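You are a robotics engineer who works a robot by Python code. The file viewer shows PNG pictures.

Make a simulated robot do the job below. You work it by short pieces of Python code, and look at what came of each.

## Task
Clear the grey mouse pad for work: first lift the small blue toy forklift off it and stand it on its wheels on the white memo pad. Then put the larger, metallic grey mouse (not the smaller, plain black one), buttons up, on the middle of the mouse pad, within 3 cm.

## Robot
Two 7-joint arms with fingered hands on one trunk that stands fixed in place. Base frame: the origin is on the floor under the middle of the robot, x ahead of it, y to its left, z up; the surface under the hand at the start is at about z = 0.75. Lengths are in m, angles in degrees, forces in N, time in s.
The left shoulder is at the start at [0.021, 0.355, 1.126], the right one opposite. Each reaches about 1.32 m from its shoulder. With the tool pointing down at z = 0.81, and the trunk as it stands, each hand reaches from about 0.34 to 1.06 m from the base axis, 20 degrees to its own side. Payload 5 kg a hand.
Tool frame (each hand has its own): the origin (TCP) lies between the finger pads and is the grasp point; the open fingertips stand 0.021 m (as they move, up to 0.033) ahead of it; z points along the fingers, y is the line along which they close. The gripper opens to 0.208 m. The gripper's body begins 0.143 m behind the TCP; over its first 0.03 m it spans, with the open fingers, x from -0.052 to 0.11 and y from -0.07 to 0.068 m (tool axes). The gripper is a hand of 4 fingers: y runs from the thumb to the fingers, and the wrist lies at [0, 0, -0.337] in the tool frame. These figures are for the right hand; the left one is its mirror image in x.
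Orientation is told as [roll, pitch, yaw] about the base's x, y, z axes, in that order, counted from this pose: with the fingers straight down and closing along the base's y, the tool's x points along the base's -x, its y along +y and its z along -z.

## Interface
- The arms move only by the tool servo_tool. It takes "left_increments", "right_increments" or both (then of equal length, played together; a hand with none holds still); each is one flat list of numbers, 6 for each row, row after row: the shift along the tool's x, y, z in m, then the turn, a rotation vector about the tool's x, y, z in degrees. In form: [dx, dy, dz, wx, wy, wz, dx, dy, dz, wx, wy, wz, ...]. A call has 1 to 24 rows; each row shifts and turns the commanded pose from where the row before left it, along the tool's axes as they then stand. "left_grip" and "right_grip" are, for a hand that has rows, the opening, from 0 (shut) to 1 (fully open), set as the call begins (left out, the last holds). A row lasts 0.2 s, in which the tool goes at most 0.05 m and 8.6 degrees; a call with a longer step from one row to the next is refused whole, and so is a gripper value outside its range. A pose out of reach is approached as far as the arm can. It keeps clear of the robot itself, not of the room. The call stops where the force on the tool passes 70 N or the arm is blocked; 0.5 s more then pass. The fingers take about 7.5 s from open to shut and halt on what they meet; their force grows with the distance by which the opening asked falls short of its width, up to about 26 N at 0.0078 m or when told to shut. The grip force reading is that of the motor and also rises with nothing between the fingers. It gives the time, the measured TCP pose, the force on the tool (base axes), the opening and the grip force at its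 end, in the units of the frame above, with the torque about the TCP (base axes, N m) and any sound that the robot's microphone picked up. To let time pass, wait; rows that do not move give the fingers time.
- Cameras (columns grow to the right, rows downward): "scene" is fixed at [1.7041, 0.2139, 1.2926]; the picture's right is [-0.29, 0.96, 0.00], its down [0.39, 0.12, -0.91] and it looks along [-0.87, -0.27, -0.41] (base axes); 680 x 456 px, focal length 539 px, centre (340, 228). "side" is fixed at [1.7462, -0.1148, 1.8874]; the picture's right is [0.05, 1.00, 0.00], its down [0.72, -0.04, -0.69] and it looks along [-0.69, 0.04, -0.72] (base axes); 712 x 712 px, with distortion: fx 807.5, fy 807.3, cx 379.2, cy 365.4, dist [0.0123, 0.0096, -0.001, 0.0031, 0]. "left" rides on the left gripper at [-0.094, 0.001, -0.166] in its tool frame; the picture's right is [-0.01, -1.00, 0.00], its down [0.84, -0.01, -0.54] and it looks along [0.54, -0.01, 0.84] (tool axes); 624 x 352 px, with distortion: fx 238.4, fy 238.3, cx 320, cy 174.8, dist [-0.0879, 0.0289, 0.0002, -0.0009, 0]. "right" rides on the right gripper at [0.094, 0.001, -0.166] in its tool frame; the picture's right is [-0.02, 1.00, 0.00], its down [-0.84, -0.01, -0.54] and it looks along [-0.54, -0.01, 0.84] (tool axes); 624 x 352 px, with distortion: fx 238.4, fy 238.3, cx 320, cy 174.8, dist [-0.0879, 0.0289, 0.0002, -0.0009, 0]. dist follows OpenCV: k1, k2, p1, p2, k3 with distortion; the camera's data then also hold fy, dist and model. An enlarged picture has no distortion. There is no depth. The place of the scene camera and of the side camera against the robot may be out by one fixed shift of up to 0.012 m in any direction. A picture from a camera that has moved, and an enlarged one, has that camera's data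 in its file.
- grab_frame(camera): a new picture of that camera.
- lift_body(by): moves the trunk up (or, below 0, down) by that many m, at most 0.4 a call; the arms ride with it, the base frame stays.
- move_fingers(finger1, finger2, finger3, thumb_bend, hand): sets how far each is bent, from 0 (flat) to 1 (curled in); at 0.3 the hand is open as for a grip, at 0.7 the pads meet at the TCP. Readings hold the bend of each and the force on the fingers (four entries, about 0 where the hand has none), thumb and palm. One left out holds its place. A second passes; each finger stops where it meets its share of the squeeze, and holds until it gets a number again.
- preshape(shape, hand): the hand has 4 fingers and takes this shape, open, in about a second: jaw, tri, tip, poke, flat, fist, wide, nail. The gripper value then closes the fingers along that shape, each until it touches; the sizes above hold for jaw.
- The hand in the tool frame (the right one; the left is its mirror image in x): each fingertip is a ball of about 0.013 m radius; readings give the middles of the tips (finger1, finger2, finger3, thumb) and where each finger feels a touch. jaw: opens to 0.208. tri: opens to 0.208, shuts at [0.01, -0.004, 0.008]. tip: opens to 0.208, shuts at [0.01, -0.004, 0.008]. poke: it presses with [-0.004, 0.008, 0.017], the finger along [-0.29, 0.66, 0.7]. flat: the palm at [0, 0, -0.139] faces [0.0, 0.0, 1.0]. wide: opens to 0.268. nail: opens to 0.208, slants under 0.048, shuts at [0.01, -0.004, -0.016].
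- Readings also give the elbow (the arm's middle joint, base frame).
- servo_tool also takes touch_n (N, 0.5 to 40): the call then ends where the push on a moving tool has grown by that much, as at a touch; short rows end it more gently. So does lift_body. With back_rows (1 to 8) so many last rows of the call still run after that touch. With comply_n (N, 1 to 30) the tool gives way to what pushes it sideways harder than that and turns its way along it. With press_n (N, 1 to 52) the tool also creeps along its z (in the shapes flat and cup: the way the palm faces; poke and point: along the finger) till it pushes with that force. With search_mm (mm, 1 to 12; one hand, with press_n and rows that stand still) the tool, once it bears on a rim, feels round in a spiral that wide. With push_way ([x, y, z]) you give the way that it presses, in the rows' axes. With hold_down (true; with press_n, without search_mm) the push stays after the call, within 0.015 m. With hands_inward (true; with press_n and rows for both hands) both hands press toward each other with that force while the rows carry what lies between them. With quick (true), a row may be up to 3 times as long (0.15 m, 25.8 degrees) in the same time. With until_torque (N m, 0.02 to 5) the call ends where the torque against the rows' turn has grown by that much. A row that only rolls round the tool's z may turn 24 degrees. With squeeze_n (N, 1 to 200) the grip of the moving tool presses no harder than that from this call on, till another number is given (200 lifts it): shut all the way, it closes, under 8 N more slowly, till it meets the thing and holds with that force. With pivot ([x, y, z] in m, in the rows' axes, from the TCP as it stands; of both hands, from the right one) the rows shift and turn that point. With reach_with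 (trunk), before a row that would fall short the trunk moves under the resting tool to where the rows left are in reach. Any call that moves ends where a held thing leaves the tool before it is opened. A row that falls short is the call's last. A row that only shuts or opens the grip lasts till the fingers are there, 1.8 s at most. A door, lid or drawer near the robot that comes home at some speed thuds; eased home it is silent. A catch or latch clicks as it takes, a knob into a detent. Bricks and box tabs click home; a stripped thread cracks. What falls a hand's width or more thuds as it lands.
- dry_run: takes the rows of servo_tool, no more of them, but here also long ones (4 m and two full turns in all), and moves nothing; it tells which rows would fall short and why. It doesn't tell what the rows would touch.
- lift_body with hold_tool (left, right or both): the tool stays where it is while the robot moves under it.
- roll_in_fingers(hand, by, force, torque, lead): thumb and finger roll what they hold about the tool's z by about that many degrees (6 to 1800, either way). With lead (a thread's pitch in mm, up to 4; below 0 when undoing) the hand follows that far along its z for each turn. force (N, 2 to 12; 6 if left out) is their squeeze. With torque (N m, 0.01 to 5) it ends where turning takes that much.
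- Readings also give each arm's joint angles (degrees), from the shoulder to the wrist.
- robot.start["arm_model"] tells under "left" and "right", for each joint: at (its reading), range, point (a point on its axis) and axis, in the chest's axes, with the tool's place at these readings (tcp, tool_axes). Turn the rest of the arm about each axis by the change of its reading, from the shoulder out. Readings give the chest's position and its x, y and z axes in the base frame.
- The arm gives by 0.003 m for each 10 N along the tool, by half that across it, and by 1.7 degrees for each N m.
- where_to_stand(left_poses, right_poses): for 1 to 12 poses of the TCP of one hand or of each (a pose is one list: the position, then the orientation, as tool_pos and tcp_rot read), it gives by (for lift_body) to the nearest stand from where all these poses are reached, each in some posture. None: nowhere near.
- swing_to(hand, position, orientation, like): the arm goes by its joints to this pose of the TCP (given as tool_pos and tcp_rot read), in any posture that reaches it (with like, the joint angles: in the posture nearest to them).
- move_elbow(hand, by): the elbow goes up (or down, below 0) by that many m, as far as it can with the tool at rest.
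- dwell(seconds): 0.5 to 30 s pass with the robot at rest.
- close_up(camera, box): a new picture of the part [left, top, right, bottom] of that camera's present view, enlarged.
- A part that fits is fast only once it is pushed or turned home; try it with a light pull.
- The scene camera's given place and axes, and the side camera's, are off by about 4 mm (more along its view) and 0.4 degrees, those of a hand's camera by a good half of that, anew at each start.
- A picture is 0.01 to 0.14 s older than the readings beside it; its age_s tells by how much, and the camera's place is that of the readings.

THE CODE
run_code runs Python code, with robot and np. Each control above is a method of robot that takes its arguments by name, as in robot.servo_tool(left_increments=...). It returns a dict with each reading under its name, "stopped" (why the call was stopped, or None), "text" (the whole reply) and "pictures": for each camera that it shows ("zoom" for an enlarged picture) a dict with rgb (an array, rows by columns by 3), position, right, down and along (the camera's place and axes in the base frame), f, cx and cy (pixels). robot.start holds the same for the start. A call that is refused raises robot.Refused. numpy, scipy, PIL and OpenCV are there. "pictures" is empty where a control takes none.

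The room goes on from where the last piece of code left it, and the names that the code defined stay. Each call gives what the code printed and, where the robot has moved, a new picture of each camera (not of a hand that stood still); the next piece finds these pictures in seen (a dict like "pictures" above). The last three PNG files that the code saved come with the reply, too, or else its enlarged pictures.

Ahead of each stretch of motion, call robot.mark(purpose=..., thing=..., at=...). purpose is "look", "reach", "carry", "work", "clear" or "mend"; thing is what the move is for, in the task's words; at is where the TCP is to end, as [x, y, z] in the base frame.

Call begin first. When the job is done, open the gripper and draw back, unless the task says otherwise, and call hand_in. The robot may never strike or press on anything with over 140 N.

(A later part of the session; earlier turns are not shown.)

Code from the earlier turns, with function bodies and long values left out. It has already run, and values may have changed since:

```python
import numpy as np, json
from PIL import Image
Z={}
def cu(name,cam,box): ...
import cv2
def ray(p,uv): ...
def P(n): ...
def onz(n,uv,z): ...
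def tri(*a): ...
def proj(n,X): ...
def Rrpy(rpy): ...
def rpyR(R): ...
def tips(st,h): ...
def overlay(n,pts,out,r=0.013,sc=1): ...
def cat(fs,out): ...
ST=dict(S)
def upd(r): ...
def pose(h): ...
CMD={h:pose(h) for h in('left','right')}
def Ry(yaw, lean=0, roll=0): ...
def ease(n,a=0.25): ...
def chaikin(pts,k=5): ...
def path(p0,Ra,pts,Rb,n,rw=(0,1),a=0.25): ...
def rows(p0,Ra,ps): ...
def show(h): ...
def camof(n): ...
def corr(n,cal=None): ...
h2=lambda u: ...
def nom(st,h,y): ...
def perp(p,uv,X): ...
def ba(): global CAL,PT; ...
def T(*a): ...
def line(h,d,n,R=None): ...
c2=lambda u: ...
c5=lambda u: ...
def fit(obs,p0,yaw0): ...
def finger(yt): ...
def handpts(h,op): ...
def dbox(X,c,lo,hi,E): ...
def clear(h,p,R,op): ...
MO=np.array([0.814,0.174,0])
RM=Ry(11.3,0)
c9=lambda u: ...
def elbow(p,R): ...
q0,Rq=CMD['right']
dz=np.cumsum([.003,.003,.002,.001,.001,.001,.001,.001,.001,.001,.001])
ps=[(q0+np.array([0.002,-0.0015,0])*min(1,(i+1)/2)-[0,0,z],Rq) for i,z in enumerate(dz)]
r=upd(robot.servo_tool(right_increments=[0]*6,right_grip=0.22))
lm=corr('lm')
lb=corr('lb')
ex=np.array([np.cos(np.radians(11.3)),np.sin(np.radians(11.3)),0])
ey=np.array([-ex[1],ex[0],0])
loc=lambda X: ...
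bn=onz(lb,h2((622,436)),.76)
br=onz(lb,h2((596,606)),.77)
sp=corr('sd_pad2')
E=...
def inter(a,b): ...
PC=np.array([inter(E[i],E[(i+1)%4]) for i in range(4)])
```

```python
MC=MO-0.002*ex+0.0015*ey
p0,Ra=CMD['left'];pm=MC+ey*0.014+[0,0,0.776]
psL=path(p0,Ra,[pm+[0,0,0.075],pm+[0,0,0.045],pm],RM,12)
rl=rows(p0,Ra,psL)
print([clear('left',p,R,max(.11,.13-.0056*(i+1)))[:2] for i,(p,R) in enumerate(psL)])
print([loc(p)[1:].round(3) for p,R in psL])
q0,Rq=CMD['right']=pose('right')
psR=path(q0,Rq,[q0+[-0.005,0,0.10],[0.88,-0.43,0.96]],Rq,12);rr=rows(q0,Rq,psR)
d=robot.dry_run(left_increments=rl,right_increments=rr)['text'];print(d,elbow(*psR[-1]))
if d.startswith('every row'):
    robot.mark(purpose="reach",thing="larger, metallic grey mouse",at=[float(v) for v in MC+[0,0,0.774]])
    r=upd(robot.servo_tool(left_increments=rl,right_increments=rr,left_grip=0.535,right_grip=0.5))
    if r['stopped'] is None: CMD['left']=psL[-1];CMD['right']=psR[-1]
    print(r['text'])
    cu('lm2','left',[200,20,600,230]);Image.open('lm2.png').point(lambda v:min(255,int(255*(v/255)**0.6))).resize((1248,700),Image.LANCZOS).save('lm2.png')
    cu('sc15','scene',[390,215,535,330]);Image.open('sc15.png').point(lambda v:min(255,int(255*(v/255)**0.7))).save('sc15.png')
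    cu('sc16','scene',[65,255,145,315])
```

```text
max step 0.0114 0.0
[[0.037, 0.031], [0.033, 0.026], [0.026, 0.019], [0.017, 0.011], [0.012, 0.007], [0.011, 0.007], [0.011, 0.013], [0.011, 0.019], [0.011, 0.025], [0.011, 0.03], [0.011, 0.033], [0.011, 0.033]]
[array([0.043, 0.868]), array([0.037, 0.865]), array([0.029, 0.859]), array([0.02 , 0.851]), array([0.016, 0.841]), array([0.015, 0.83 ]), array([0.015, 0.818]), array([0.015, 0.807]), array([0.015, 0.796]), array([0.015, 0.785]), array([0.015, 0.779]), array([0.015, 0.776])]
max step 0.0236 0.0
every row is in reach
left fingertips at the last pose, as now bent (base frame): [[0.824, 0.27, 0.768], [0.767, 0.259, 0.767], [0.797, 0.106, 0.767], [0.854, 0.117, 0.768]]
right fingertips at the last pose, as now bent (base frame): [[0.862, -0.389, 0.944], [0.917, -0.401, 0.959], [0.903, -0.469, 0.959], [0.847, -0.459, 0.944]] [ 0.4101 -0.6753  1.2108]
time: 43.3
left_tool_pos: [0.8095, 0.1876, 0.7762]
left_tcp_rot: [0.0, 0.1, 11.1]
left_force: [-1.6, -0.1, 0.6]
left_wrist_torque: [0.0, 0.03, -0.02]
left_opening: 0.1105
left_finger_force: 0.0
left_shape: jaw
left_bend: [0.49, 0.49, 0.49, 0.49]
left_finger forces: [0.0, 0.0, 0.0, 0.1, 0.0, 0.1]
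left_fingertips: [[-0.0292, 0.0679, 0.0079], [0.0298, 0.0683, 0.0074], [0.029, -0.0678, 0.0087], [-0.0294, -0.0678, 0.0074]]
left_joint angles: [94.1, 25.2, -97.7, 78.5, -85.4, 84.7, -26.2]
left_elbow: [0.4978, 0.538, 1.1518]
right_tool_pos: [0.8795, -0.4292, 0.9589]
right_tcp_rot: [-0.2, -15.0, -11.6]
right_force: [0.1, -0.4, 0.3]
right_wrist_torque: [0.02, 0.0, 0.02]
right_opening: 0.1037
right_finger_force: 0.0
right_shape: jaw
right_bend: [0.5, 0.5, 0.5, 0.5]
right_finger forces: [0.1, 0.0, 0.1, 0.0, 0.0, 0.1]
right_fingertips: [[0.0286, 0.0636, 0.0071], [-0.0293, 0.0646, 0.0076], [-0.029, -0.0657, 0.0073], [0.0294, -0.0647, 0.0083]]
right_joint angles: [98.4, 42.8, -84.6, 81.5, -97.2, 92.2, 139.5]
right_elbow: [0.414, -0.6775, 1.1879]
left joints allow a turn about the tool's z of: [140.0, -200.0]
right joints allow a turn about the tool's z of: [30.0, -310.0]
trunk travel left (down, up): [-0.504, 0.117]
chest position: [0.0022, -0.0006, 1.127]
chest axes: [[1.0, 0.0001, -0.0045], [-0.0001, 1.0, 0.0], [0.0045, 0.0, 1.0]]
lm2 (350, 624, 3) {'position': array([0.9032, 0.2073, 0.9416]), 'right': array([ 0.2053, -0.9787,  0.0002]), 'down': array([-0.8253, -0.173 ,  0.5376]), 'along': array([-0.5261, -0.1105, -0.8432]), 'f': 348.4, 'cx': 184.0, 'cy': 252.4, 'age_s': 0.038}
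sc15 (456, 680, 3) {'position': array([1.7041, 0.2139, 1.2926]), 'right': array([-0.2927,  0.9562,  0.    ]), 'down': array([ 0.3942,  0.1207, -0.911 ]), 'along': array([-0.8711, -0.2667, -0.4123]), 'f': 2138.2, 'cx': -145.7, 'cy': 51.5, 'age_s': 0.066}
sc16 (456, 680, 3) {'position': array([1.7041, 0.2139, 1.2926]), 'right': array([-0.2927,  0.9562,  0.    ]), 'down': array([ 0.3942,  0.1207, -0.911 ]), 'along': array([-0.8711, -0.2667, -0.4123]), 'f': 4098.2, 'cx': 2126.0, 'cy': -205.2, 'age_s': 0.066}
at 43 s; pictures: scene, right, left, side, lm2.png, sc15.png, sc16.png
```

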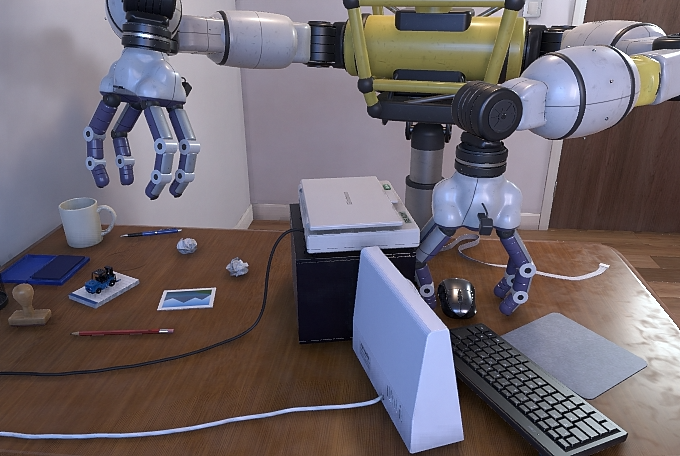

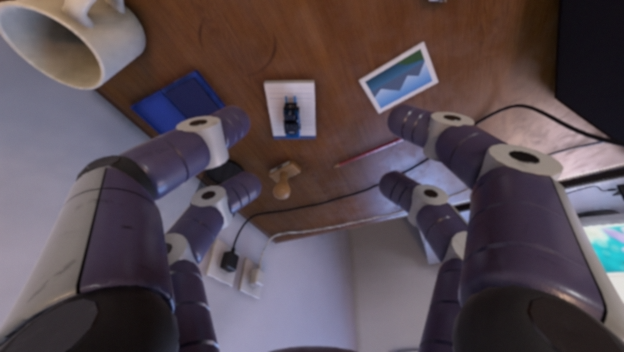

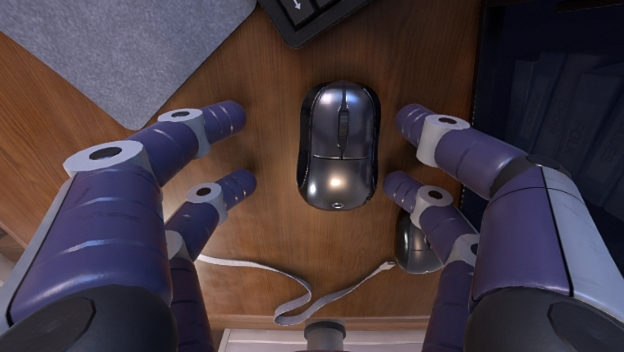

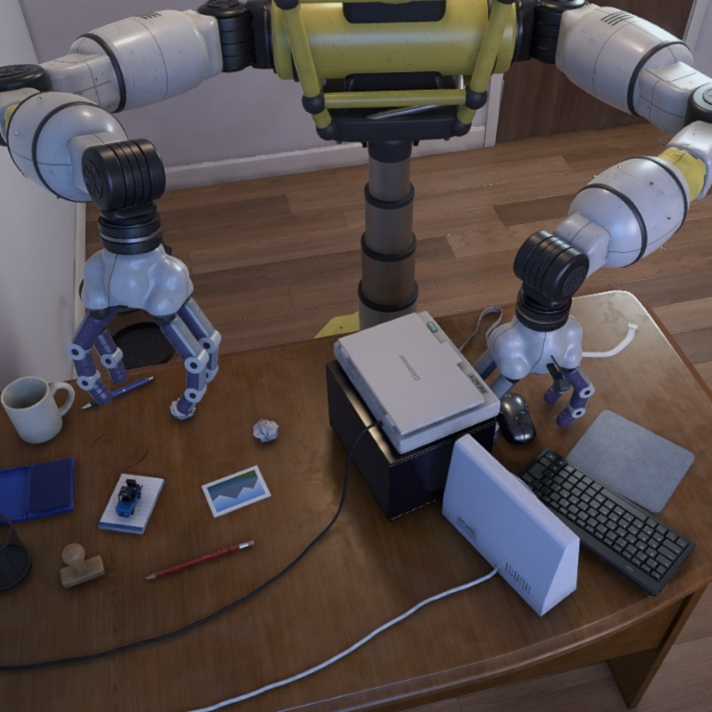

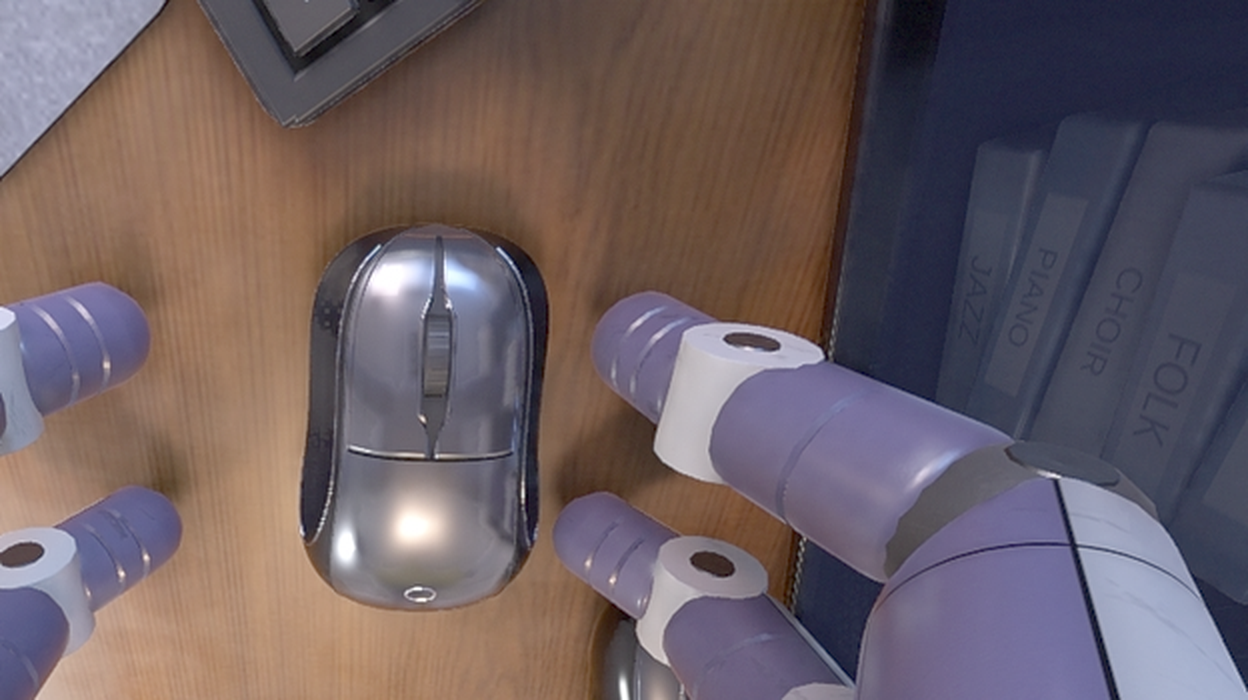

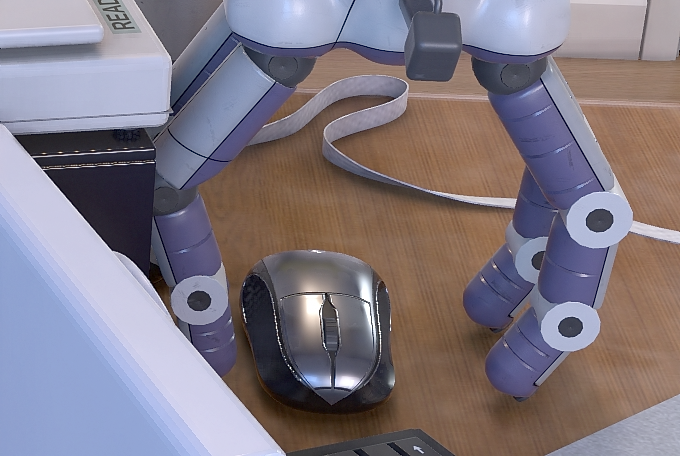

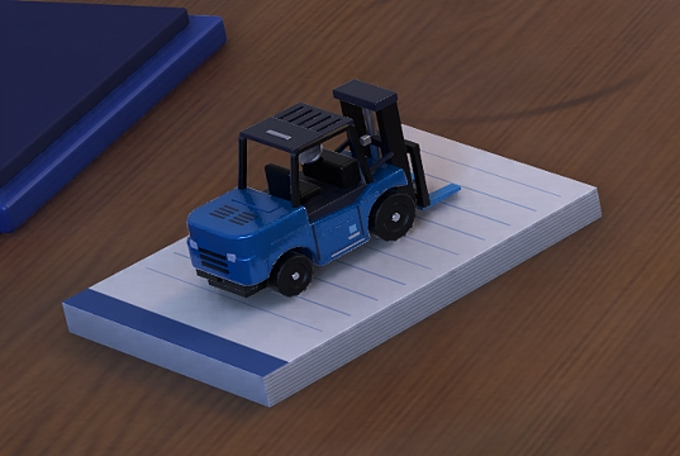

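```python
ps=line('left',-ey*0.012-ex*0.001+[0,0,-0.002],5);ps+=[ps[-1]]*6
r=upd(robot.servo_tool(left_increments=rows(*CMD['left'],ps),left_grip=0.0,squeeze_n=10,touch_n=4))
CMD['left']=ps[-1] if r['stopped'] is None else pose('left')
show('left');ST17=dict(ST)
def look(i,box=[390,215,535,330]):
    cu('lm%d'%i,'left',[200,50,440,230]);Image.open('lm%d.png'%i).point(lambda v:min(255,int(255*(v/255)**0.6))).resize((1248,700),Image.LANCZOS).save('lm%d.png'%i)
    cu('scm%d'%i,'scene',box);Image.open('scm%d.png'%i).point(lambda v:min(255,int(255*(v/255)**0.7))).save('scm%d.png'%i)
look(3)
```

```text
max step 0.0024 0.0
stopped None t 46.0
  left_tool_pos [0.8111, 0.1766, 0.7757]
  left_tcp_rot [0.0, -0.1, 11.1]
  left_force [0.3, 0.0, 0.7]
  left_wrist_torque [0.03, -0.05, -0.01]
  left_opening 0.0584
  left_finger_force 9.7
  left_shape jaw
  left_bend [0.6, 0.57, 0.59, 0.59]
  left_finger forces [6.6, 8.3, 7.7, 0.0, 7.2, 0.1]
  left_fingertips [[-0.0285, 0.0386, 0.0077], [0.0296, 0.0458, 0.0081], [0.0291, -0.0426, 0.0083], [-0.0291, -0.0389, 0.0076]]
  left_joint angles [93.9, 24.2, -97.7, 77.9, -85.6, 84.6, -25.7]
  left_elbow [0.5002, 0.5306, 1.1515]
  left joints allow a turn about the tool's z of [140.0, -200.0]
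  left_touch [[-0.0292, 0.0301, 0.0137], [0.0269, 0.0367, 0.0083], [0.0285, -0.0328, 0.0099], [-0.0298, -0.031, 0.014]]
  left_mean force [-0.02, -0.33, 0.39]
lm3 (350, 624, 3) {'position': array([0.9032, 0.196 , 0.9415]), 'right': array([ 0.2052, -0.9788, -0.0006]), 'down': array([-0.8266, -0.1737,  0.5352]), 'along': array([-0.5239, -0.1094, -0.8448]), 'f': 446.4, 'cx': 311.4, 'cy': 244.0, 'age_s': 0.047}
scm3 (456, 680, 3) {'position': array([1.7041, 0.2139, 1.2926]), 'right': array([-0.2927,  0.9562,  0.    ]), 'down': array([ 0.3942,  0.1207, -0.911 ]), 'along': array([-0.8711, -0.2667, -0.4123]), 'f': 2138.2, 'cx': -145.7, 'cy': 51.5, 'age_s': 0.108}
at 46 s; pictures: scene, left, side, lm3.png, scm3.png
```

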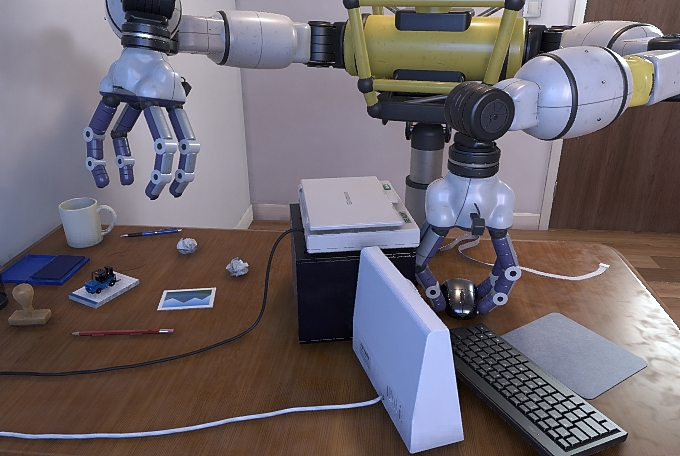

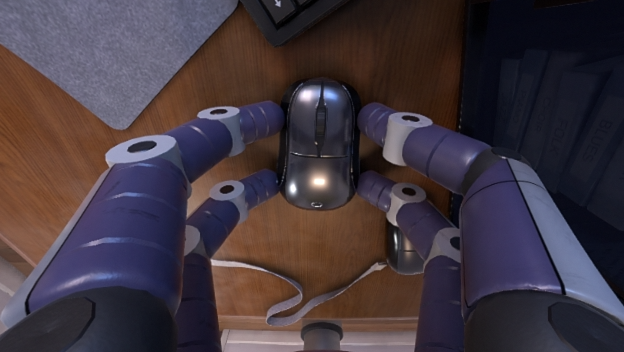

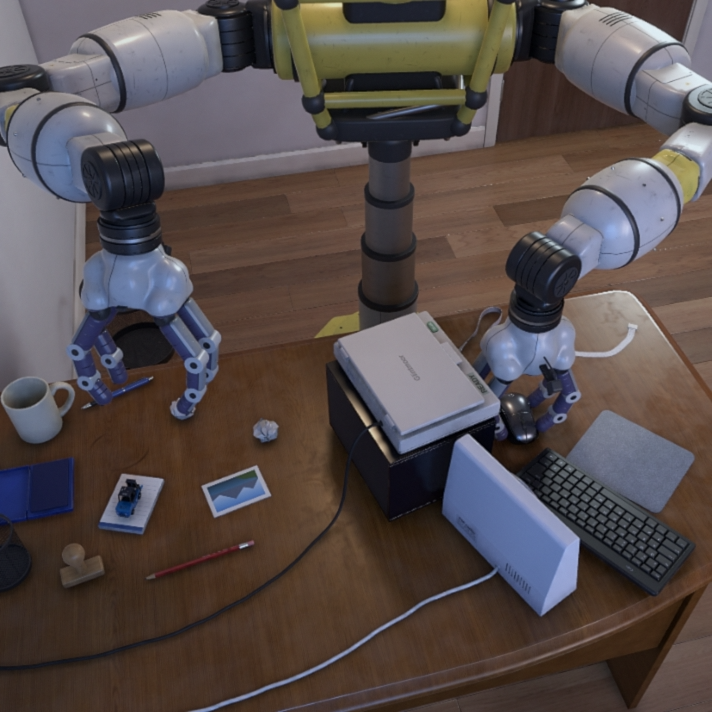

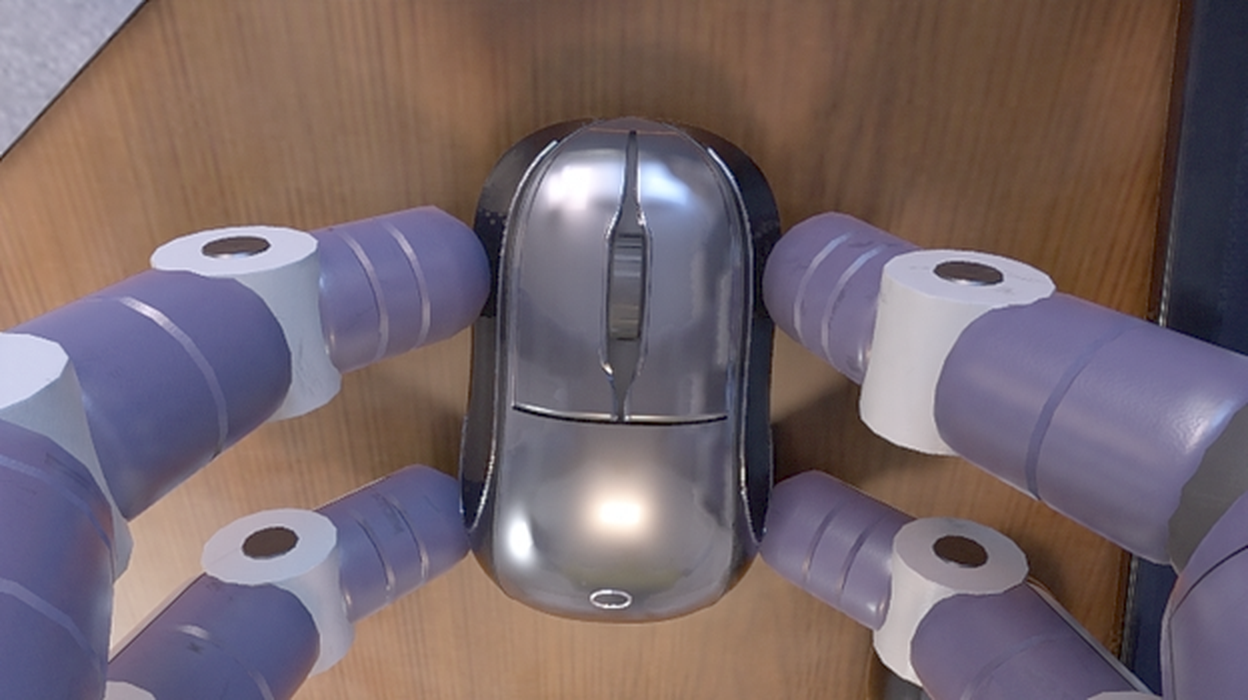

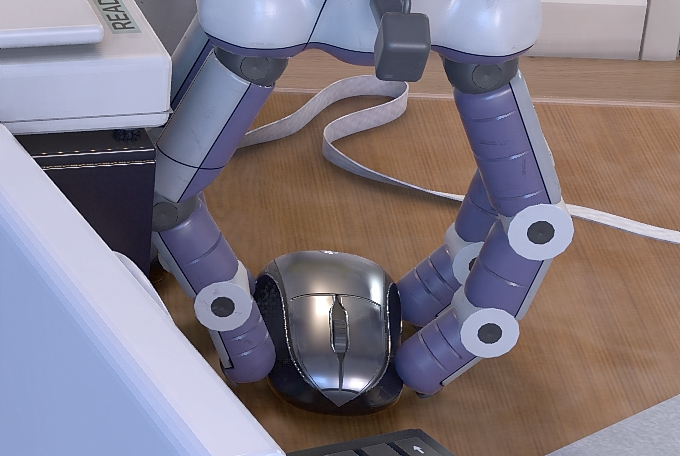

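```python
robot.mark(purpose="carry",thing="larger, metallic grey mouse",at=[0.904,0.367,0.778])
p0,Ra=CMD['left']
ps=path(p0,Ra,[p0+[0,0,0.016],p0+ey*0.03+[0,0,0.022]],Ra,5,a=0.2)
r=upd(robot.servo_tool(left_increments=rows(p0,Ra,ps)))
CMD['left']=ps[-1] if r['stopped'] is None else pose('left')
show('left');look(4,[405,215,550,330])
```

```text
max step 0.0104 0.0
stopped None t 47.4
  left_tool_pos [0.8053, 0.2065, 0.7972]
  left_tcp_rot [-0.2, -0.2, 10.9]
  left_force [0.2, -0.6, -0.9]
  left_wrist_torque [-0.05, 0.02, -0.01]
  left_opening 0.054
  left_finger_force 10.3
  left_shape jaw
  left_bend [0.62, 0.57, 0.58, 0.61]
  left_finger forces [3.3, 8.9, 9.3, 0.0, 3.0, 0.0]
  left_fingertips [[-0.0289, 0.0337, 0.0066], [0.0296, 0.0458, 0.0081], [0.0291, -0.0426, 0.0083], [-0.0288, -0.0346, 0.0066]]
  left_joint angles [95.1, 27.5, -97.0, 80.3, -85.0, 85.8, -26.6]
  left_elbow [0.49, 0.5584, 1.1631]
  left joints allow a turn about the tool's z of [140.0, -200.0]
  left_touch [[-0.0267, 0.0266, 0.0132], [0.0276, 0.0364, 0.0092], [0.0295, -0.0328, 0.0088], [-0.0287, -0.0268, 0.0109]]
  left_mean force [-0.02, -0.33, 0.39]
lm4 (350, 624, 3) {'position': array([0.8978, 0.227 , 0.9626]), 'right': array([ 0.2036, -0.9791,  0.005 ]), 'down': array([-0.8263, -0.169 ,  0.5373]), 'along': array([-0.5252, -0.1135, -0.8434]), 'f': 446.4, 'cx': 311.4, 'cy': 244.0, 'age_s': 0.052}
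scm4 (456, 680, 3) {'position': array([1.7041, 0.2139, 1.2926]), 'right': array([-0.2927,  0.9562,  0.    ]), 'down': array([ 0.3942,  0.1207, -0.911 ]), 'along': array([-0.8711, -0.2667, -0.4123]), 'f': 2138.2, 'cx': -205.2, 'cy': 51.5, 'age_s': 0.113}
at 47 s; pictures: scene, left, side, lm4.png, scm4.png
```

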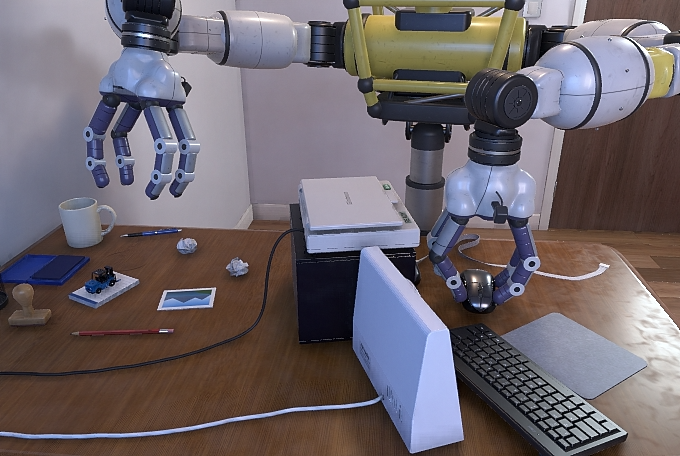

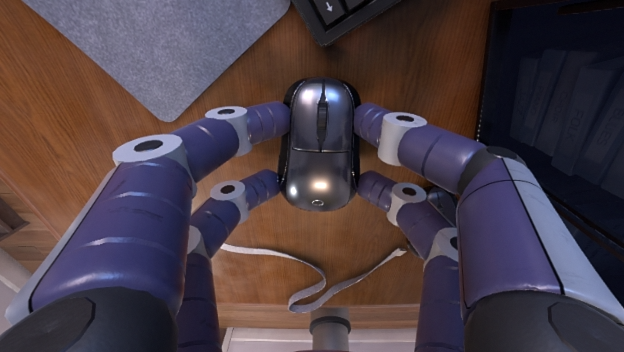

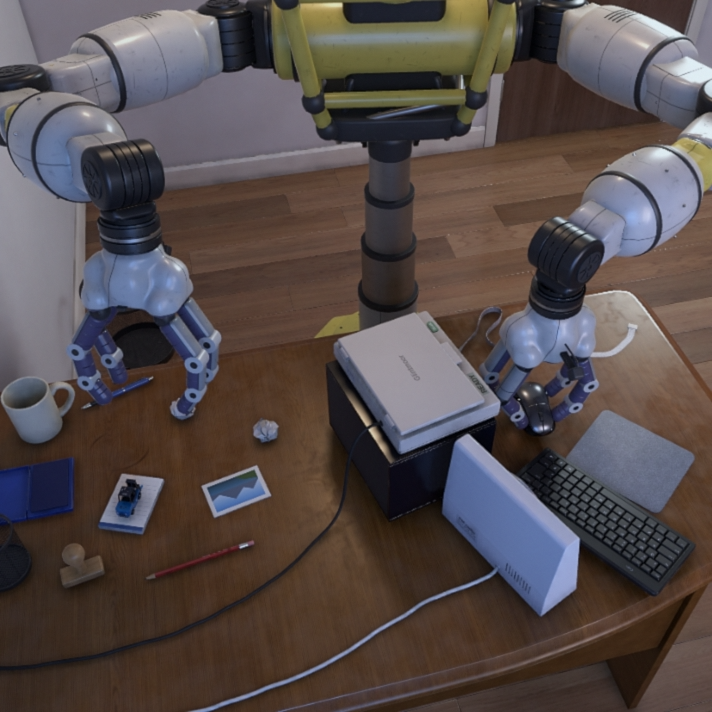

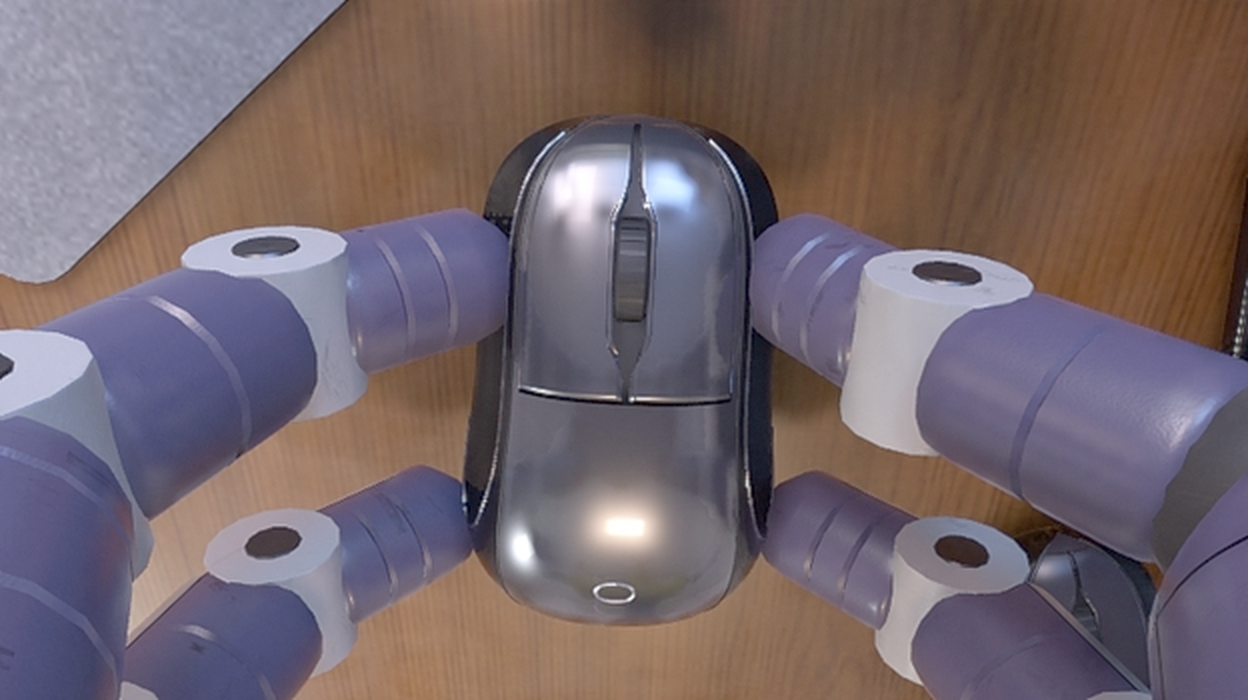

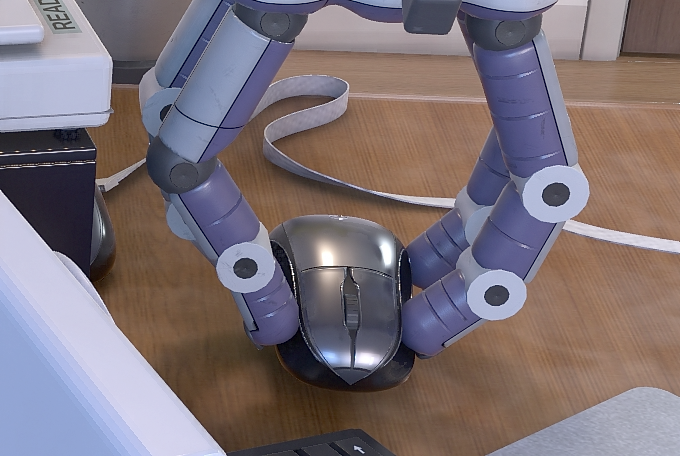

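```python
r=robot.grab_frame(camera='left');print(r['text'])
look(5,[405,215,550,330]);cu('sdm5','side',[495,365,580,450])
a=Z['lm4']['rgb'].astype(float);b=Z['lm5']['rgb'].astype(float)
fl=cv2.calcOpticalFlowFarneback(cv2.cvtColor(Z['lm4']['rgb'],7),cv2.cvtColor(Z['lm5']['rgb'],7),None,.5,3,21,3,5,1.1,0)
print('flow at split',fl[200,313],'wheel',fl[135,316],'finger',fl[123,132],fl[136,473])
Image.open('sdm5.png').point(lambda v:min(255,int(255*(v/255)**0.6))).save('sdm5.png')
for nm,a,b,c,d in [('logo',(610,600),(332,252),(614,592),(341,217)),('split',(620,421),(337,295),(626,402),(349,267)),('slit end',(633,133),(341,388),(638,125),(353,367))]:
    print(nm,T(('lm3',h2(a)),('scm3',b)),T(('lm4',h2(c)),('scm4',d)))
```

```text
taken
lm5 (350, 624, 3) {'position': array([0.8978, 0.227 , 0.9626]), 'right': array([ 0.2036, -0.9791,  0.005 ]), 'down': array([-0.8263, -0.169 ,  0.5373]), 'along': array([-0.5252, -0.1135, -0.8434]), 'f': 446.4, 'cx': 311.4, 'cy': 244.0, 'age_s': 0.052}
scm5 (456, 680, 3) {'position': array([1.7041, 0.2139, 1.2926]), 'right': array([-0.2927,  0.9562,  0.    ]), 'down': array([ 0.3942,  0.1207, -0.911 ]), 'along': array([-0.8711, -0.2667, -0.4123]), 'f': 2138.2, 'cx': -205.2, 'cy': 51.5, 'age_s': 0.113}
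sdm5 (712, 712, 3) {'position': array([ 1.7462, -0.1148,  1.8874]), 'right': array([0.0524, 0.9986, 0.    ]), 'down': array([ 0.7218, -0.0379, -0.6911]), 'along': array([-0.6901,  0.0362, -0.7228]), 'f': 6773.0, 'cx': -968.4, 'cy': 2.8, 'age_s': 0.097}
flow at split [0.0008 0.0039] wheel [-0.0095 -0.0512] finger [ 0.0211 -0.0066] [-0.0145 -0.0138]
logo (array([0.7731, 0.1739, 0.7836]), [0.0001, 0.0001]) (array([0.7706, 0.2039, 0.806 ]), [0.0, 0.0])
split (array([0.8192, 0.1808, 0.7869]), [0.0006, 0.0006]) (array([0.8162, 0.2107, 0.805 ]), [0.0003, 0.0003])
slit end (array([0.8672, 0.1886, 0.7678]), [0.0007, 0.0007]) (array([0.8616, 0.2178, 0.7806]), [0.0005, 0.0005])
at 47 s; pictures: lm5.png, scm5.png, sdm5.png
```

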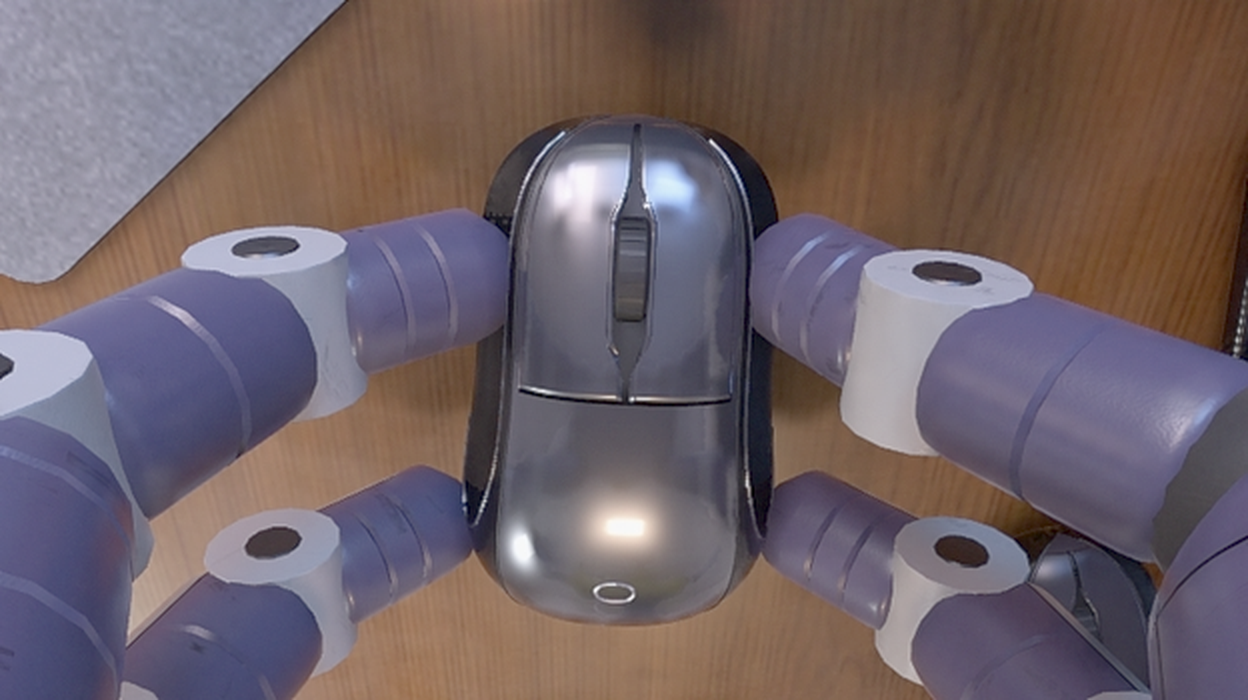

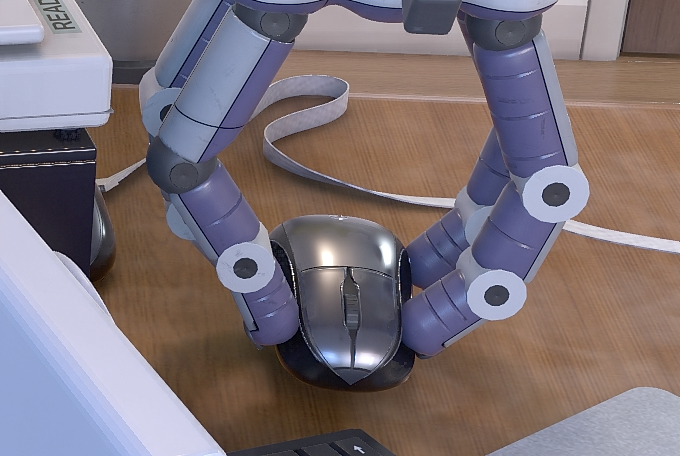

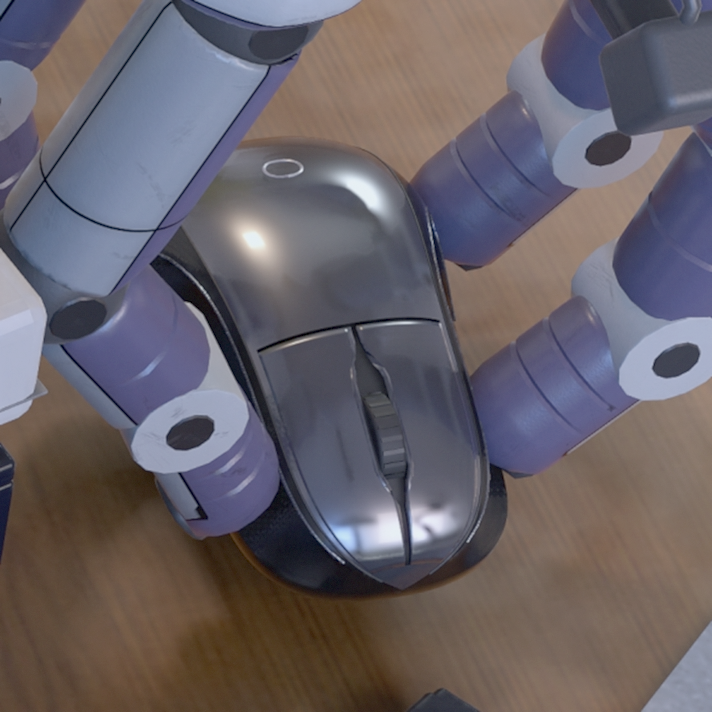

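```python
r=upd(robot.dwell(seconds=1.0));show('left');look(6,[405,215,550,330])
fl=cv2.calcOpticalFlowFarneback(cv2.cvtColor(Z['lm4']['rgb'],7),cv2.cvtColor(Z['lm6']['rgb'],7),None,.5,3,21,3,5,1.1,0)
print('flow at split',fl[200,313],'wheel',fl[135,316],'finger',fl[123,132],fl[136,473])
fl=cv2.calcOpticalFlowFarneback(cv2.cvtColor(Z['scm4']['rgb'],7),cv2.cvtColor(Z['scm6']['rgb'],7),None,.5,3,21,3,5,1.1,0)
print('nose',fl[365,353],'logo',fl[219,341])
```

```text
stopped None t 48.4
  left_tool_pos [0.8053, 0.2062, 0.797]
  left_tcp_rot [0.0, -0.1, 10.9]
  left_force [-0.1, 0.1, -0.7]
  left_wrist_torque [-0.02, -0.01, 0.01]
  left_opening 0.0548
  left_finger_force 10.2
  left_shape jaw
  left_bend [0.62, 0.57, 0.58, 0.6]
  left_finger forces [2.8, 8.6, 9.6, 0.0, 2.1, 0.0]
  left_fingertips [[-0.0289, 0.0337, 0.0066], [0.0296, 0.0458, 0.0081], [0.0291, -0.0426, 0.0083], [-0.0288, -0.0346, 0.0066]]
  left_joint angles [95.1, 27.3, -97.0, 80.1, -85.0, 86.0, -26.6]
  left_elbow [0.4891, 0.5549, 1.1617]
  left joints allow a turn about the tool's z of [140.0, -200.0]
  left_touch [[-0.0271, 0.0256, 0.0125], [0.0272, 0.0364, 0.0082], [0.0292, -0.0327, 0.0083], [-0.0285, -0.026, 0.0097]]
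  left_mean force [-0.16, 0.07, -1.02]
lm6 (350, 624, 3) {'position': array([0.8971, 0.2262, 0.962 ]), 'right': array([ 0.206 , -0.9786,  0.0012]), 'down': array([-0.8255, -0.1731,  0.5372]), 'along': array([-0.5254, -0.1116, -0.8435]), 'f': 446.4, 'cx': 311.4, 'cy': 244.0, 'age_s': 0.022}
scm6 (456, 680, 3) {'position': array([1.7041, 0.2139, 1.2926]), 'right': array([-0.2927,  0.9562,  0.    ]), 'down': array([ 0.3942,  0.1207, -0.911 ]), 'along': array([-0.8711, -0.2667, -0.4123]), 'f': 2138.2, 'cx': -205.2, 'cy': 51.5, 'age_s': 0.116}
flow at split [0.1363 0.0175] wheel [0.3229 0.0418] finger [0.1039 0.0004] [1.2644 0.1863]
nose [0.0508 1.1795] logo [-0.5647  0.1616]
at 48 s; pictures: scene, side, lm6.png, scm6.png
```

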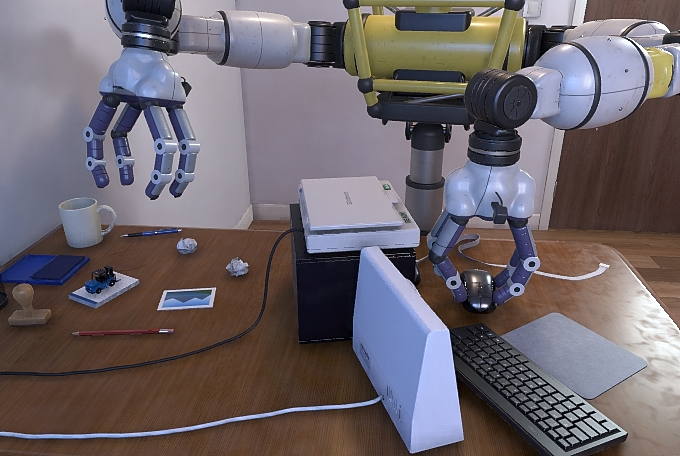

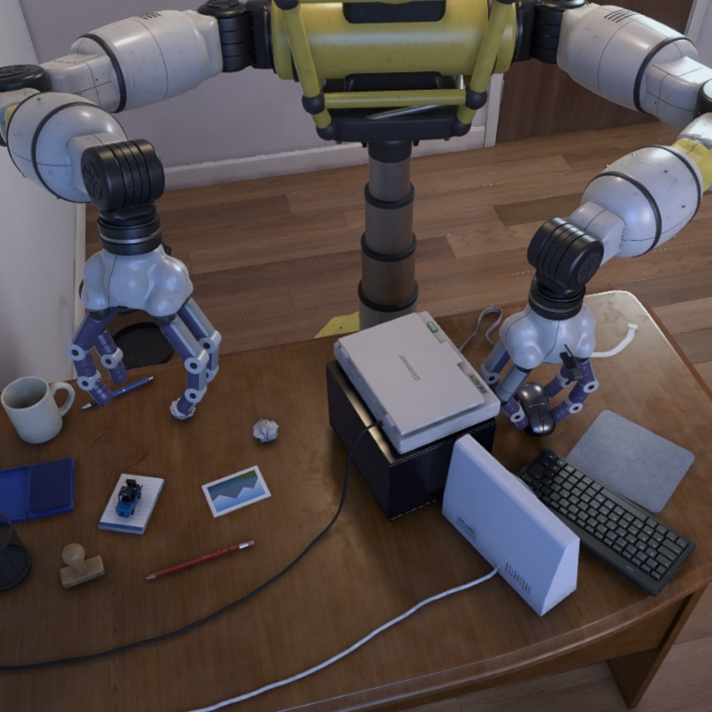

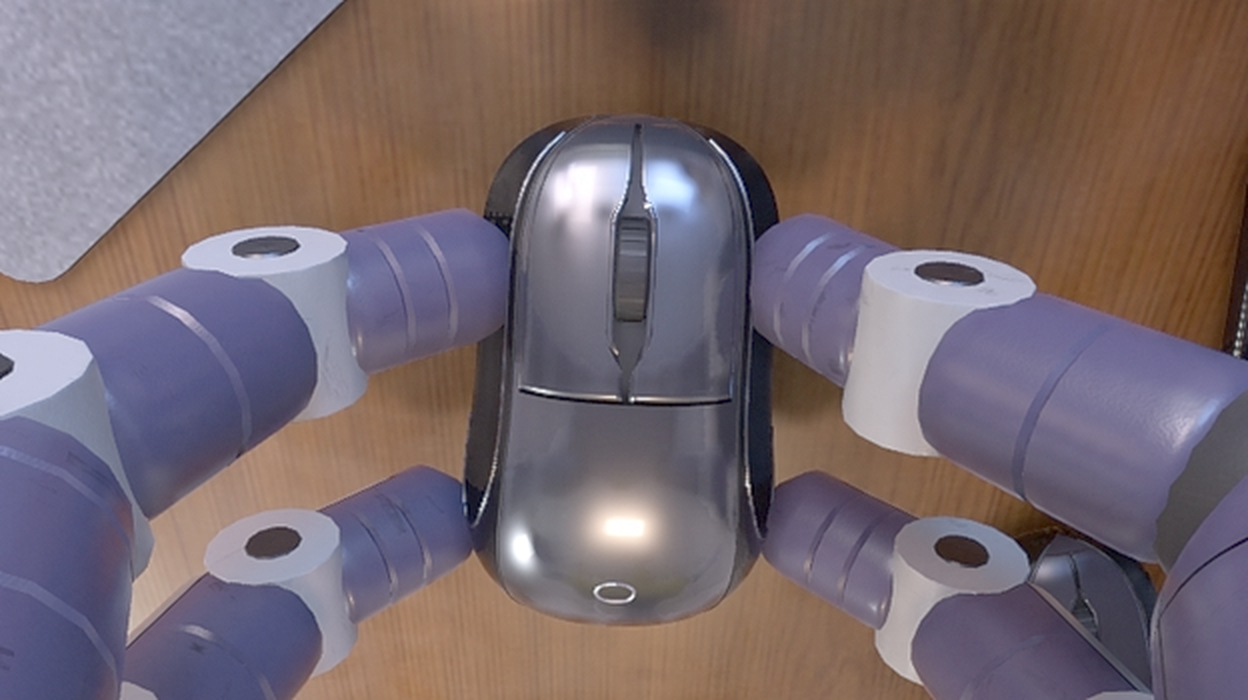

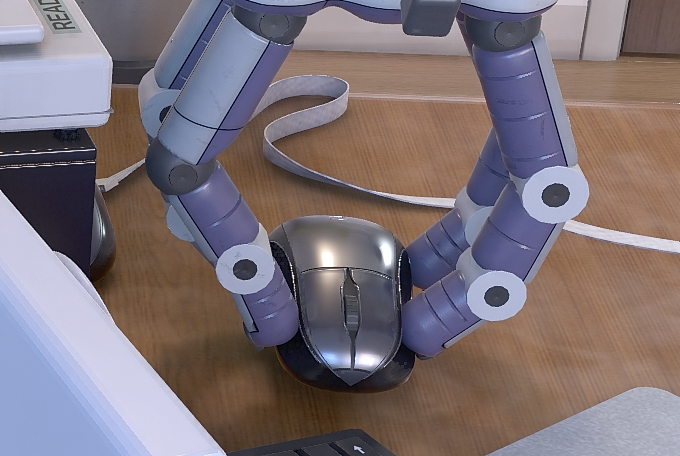

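```python
PCc=PC.mean(0);RM2=Ry(11.3,6)
gM=PCc-0.028*ex+[0,0,0.0177]-RM2@[0.029,0.0016,0.008]
print(gM,clear('left',gM,RM2,0.08))
p0,Ra=CMD['left']
ps=path(p0,Ra,[[0.805,0.27,0.81],[0.85,0.345,0.81],gM+[-0.004,-0.002,0.024],gM+[0,0,0.008]],RM2,14,rw=(0,0.5),a=0.3)
rl=rows(p0,Ra,ps);print([clear('left',p,R,.06)[2] for p,R in ps])
d=robot.dry_run(left_increments=rl)['text'];print(d)
if d.startswith('every row') and clear('left',gM,RM2,0.08)[2]>0.004:
    robot.mark(purpose="carry",thing="larger, metallic grey mouse",at=[float(v) for v in gM])
    r=upd(robot.servo_tool(left_increments=rl))
    CMD['left']=ps[-1] if r['stopped'] is None else pose('left')
    show('left');look(7,[480,280,660,415]);cu('sdm7','side',[545,385,705,545])
```

```text
[0.9072 0.3627 0.7812] [0.156, 0.162, 0.006]
max step 0.0207 1.15
[0.046, 0.041, 0.034, 0.03, 0.031, 0.037, 0.043, 0.046, 0.046, 0.041, 0.033, 0.025, 0.019, 0.016]
every row is in reach
left fingertips at the last pose, as now bent (base frame): [[0.932, 0.401, 0.785], [0.873, 0.401, 0.778], [0.89, 0.314, 0.778], [0.945, 0.334, 0.785]]
stopped None t 51.7
  left_tool_pos [0.9101, 0.362, 0.7881]
  left_tcp_rot [0.1, -6.3, 10.9]
  left_force [0.1, -0.3, -0.8]
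  left_wrist_torque [0.06, -0.06, 0.03]
  left_opening 0.0543
  left_finger_force 9.7
  left_shape jaw
  left_bend [0.62, 0.58, 0.58, 0.61]
  left_finger forces [2.2, 9.6, 9.8, 0.0, 2.4, 0.1]
  left_fingertips [[-0.0289, 0.0334, 0.0068], [0.0294, 0.0445, 0.0076], [0.0283, -0.0442, 0.0079], [-0.0286, -0.0349, 0.0068]]
  left_joint angles [94.3, 32.4, -97.8, 68.3, -89.4, 81.8, -43.1]
  left_elbow [0.4683, 0.5964, 1.1549]
  left joints allow a turn about the tool's z of [120.0, -210.0]
  left_touch [[-0.028, 0.025, 0.0122], [0.0264, 0.0348, 0.0091], [0.0289, -0.0346, 0.0091], [-0.0294, -0.0258, 0.01]]
  left_mean force [-0.16, 0.07, -1.02]
lm7 (350, 624, 3) {'position': array([0.9836, 0.3798, 0.9655]), 'right': array([ 0.2034, -0.9791, -0.0009]), 'down': array([-0.8774, -0.1827,  0.4436]), 'along': array([-0.4344, -0.0894, -0.8962]), 'f': 446.4, 'cx': 311.4, 'cy': 244.0, 'age_s': 0.033}
scm7 (456, 680, 3) {'position': array([1.7041, 0.2139, 1.2926]), 'right': array([-0.2927,  0.9562,  0.    ]), 'down': array([ 0.3942,  0.1207, -0.911 ]), 'along': array([-0.8711, -0.2667, -0.4123]), 'f': 1821.4, 'cx': -436.9, 'cy': -175.6, 'age_s': 0.094}
sdm7 (712, 712, 3) {'position': array([ 1.7462, -0.1148,  1.8874]), 'right': array([0.0524, 0.9986, 0.    ]), 'down': array([ 0.7218, -0.0379, -0.6911]), 'along': array([-0.6901,  0.0362, -0.7228]), 'f': 3600.1, 'cx': -734.4, 'cy': -87.6, 'age_s': 0.078}
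at 52 s; pictures: scene, left, side, lm7.png, scm7.png, sdm7.png
```

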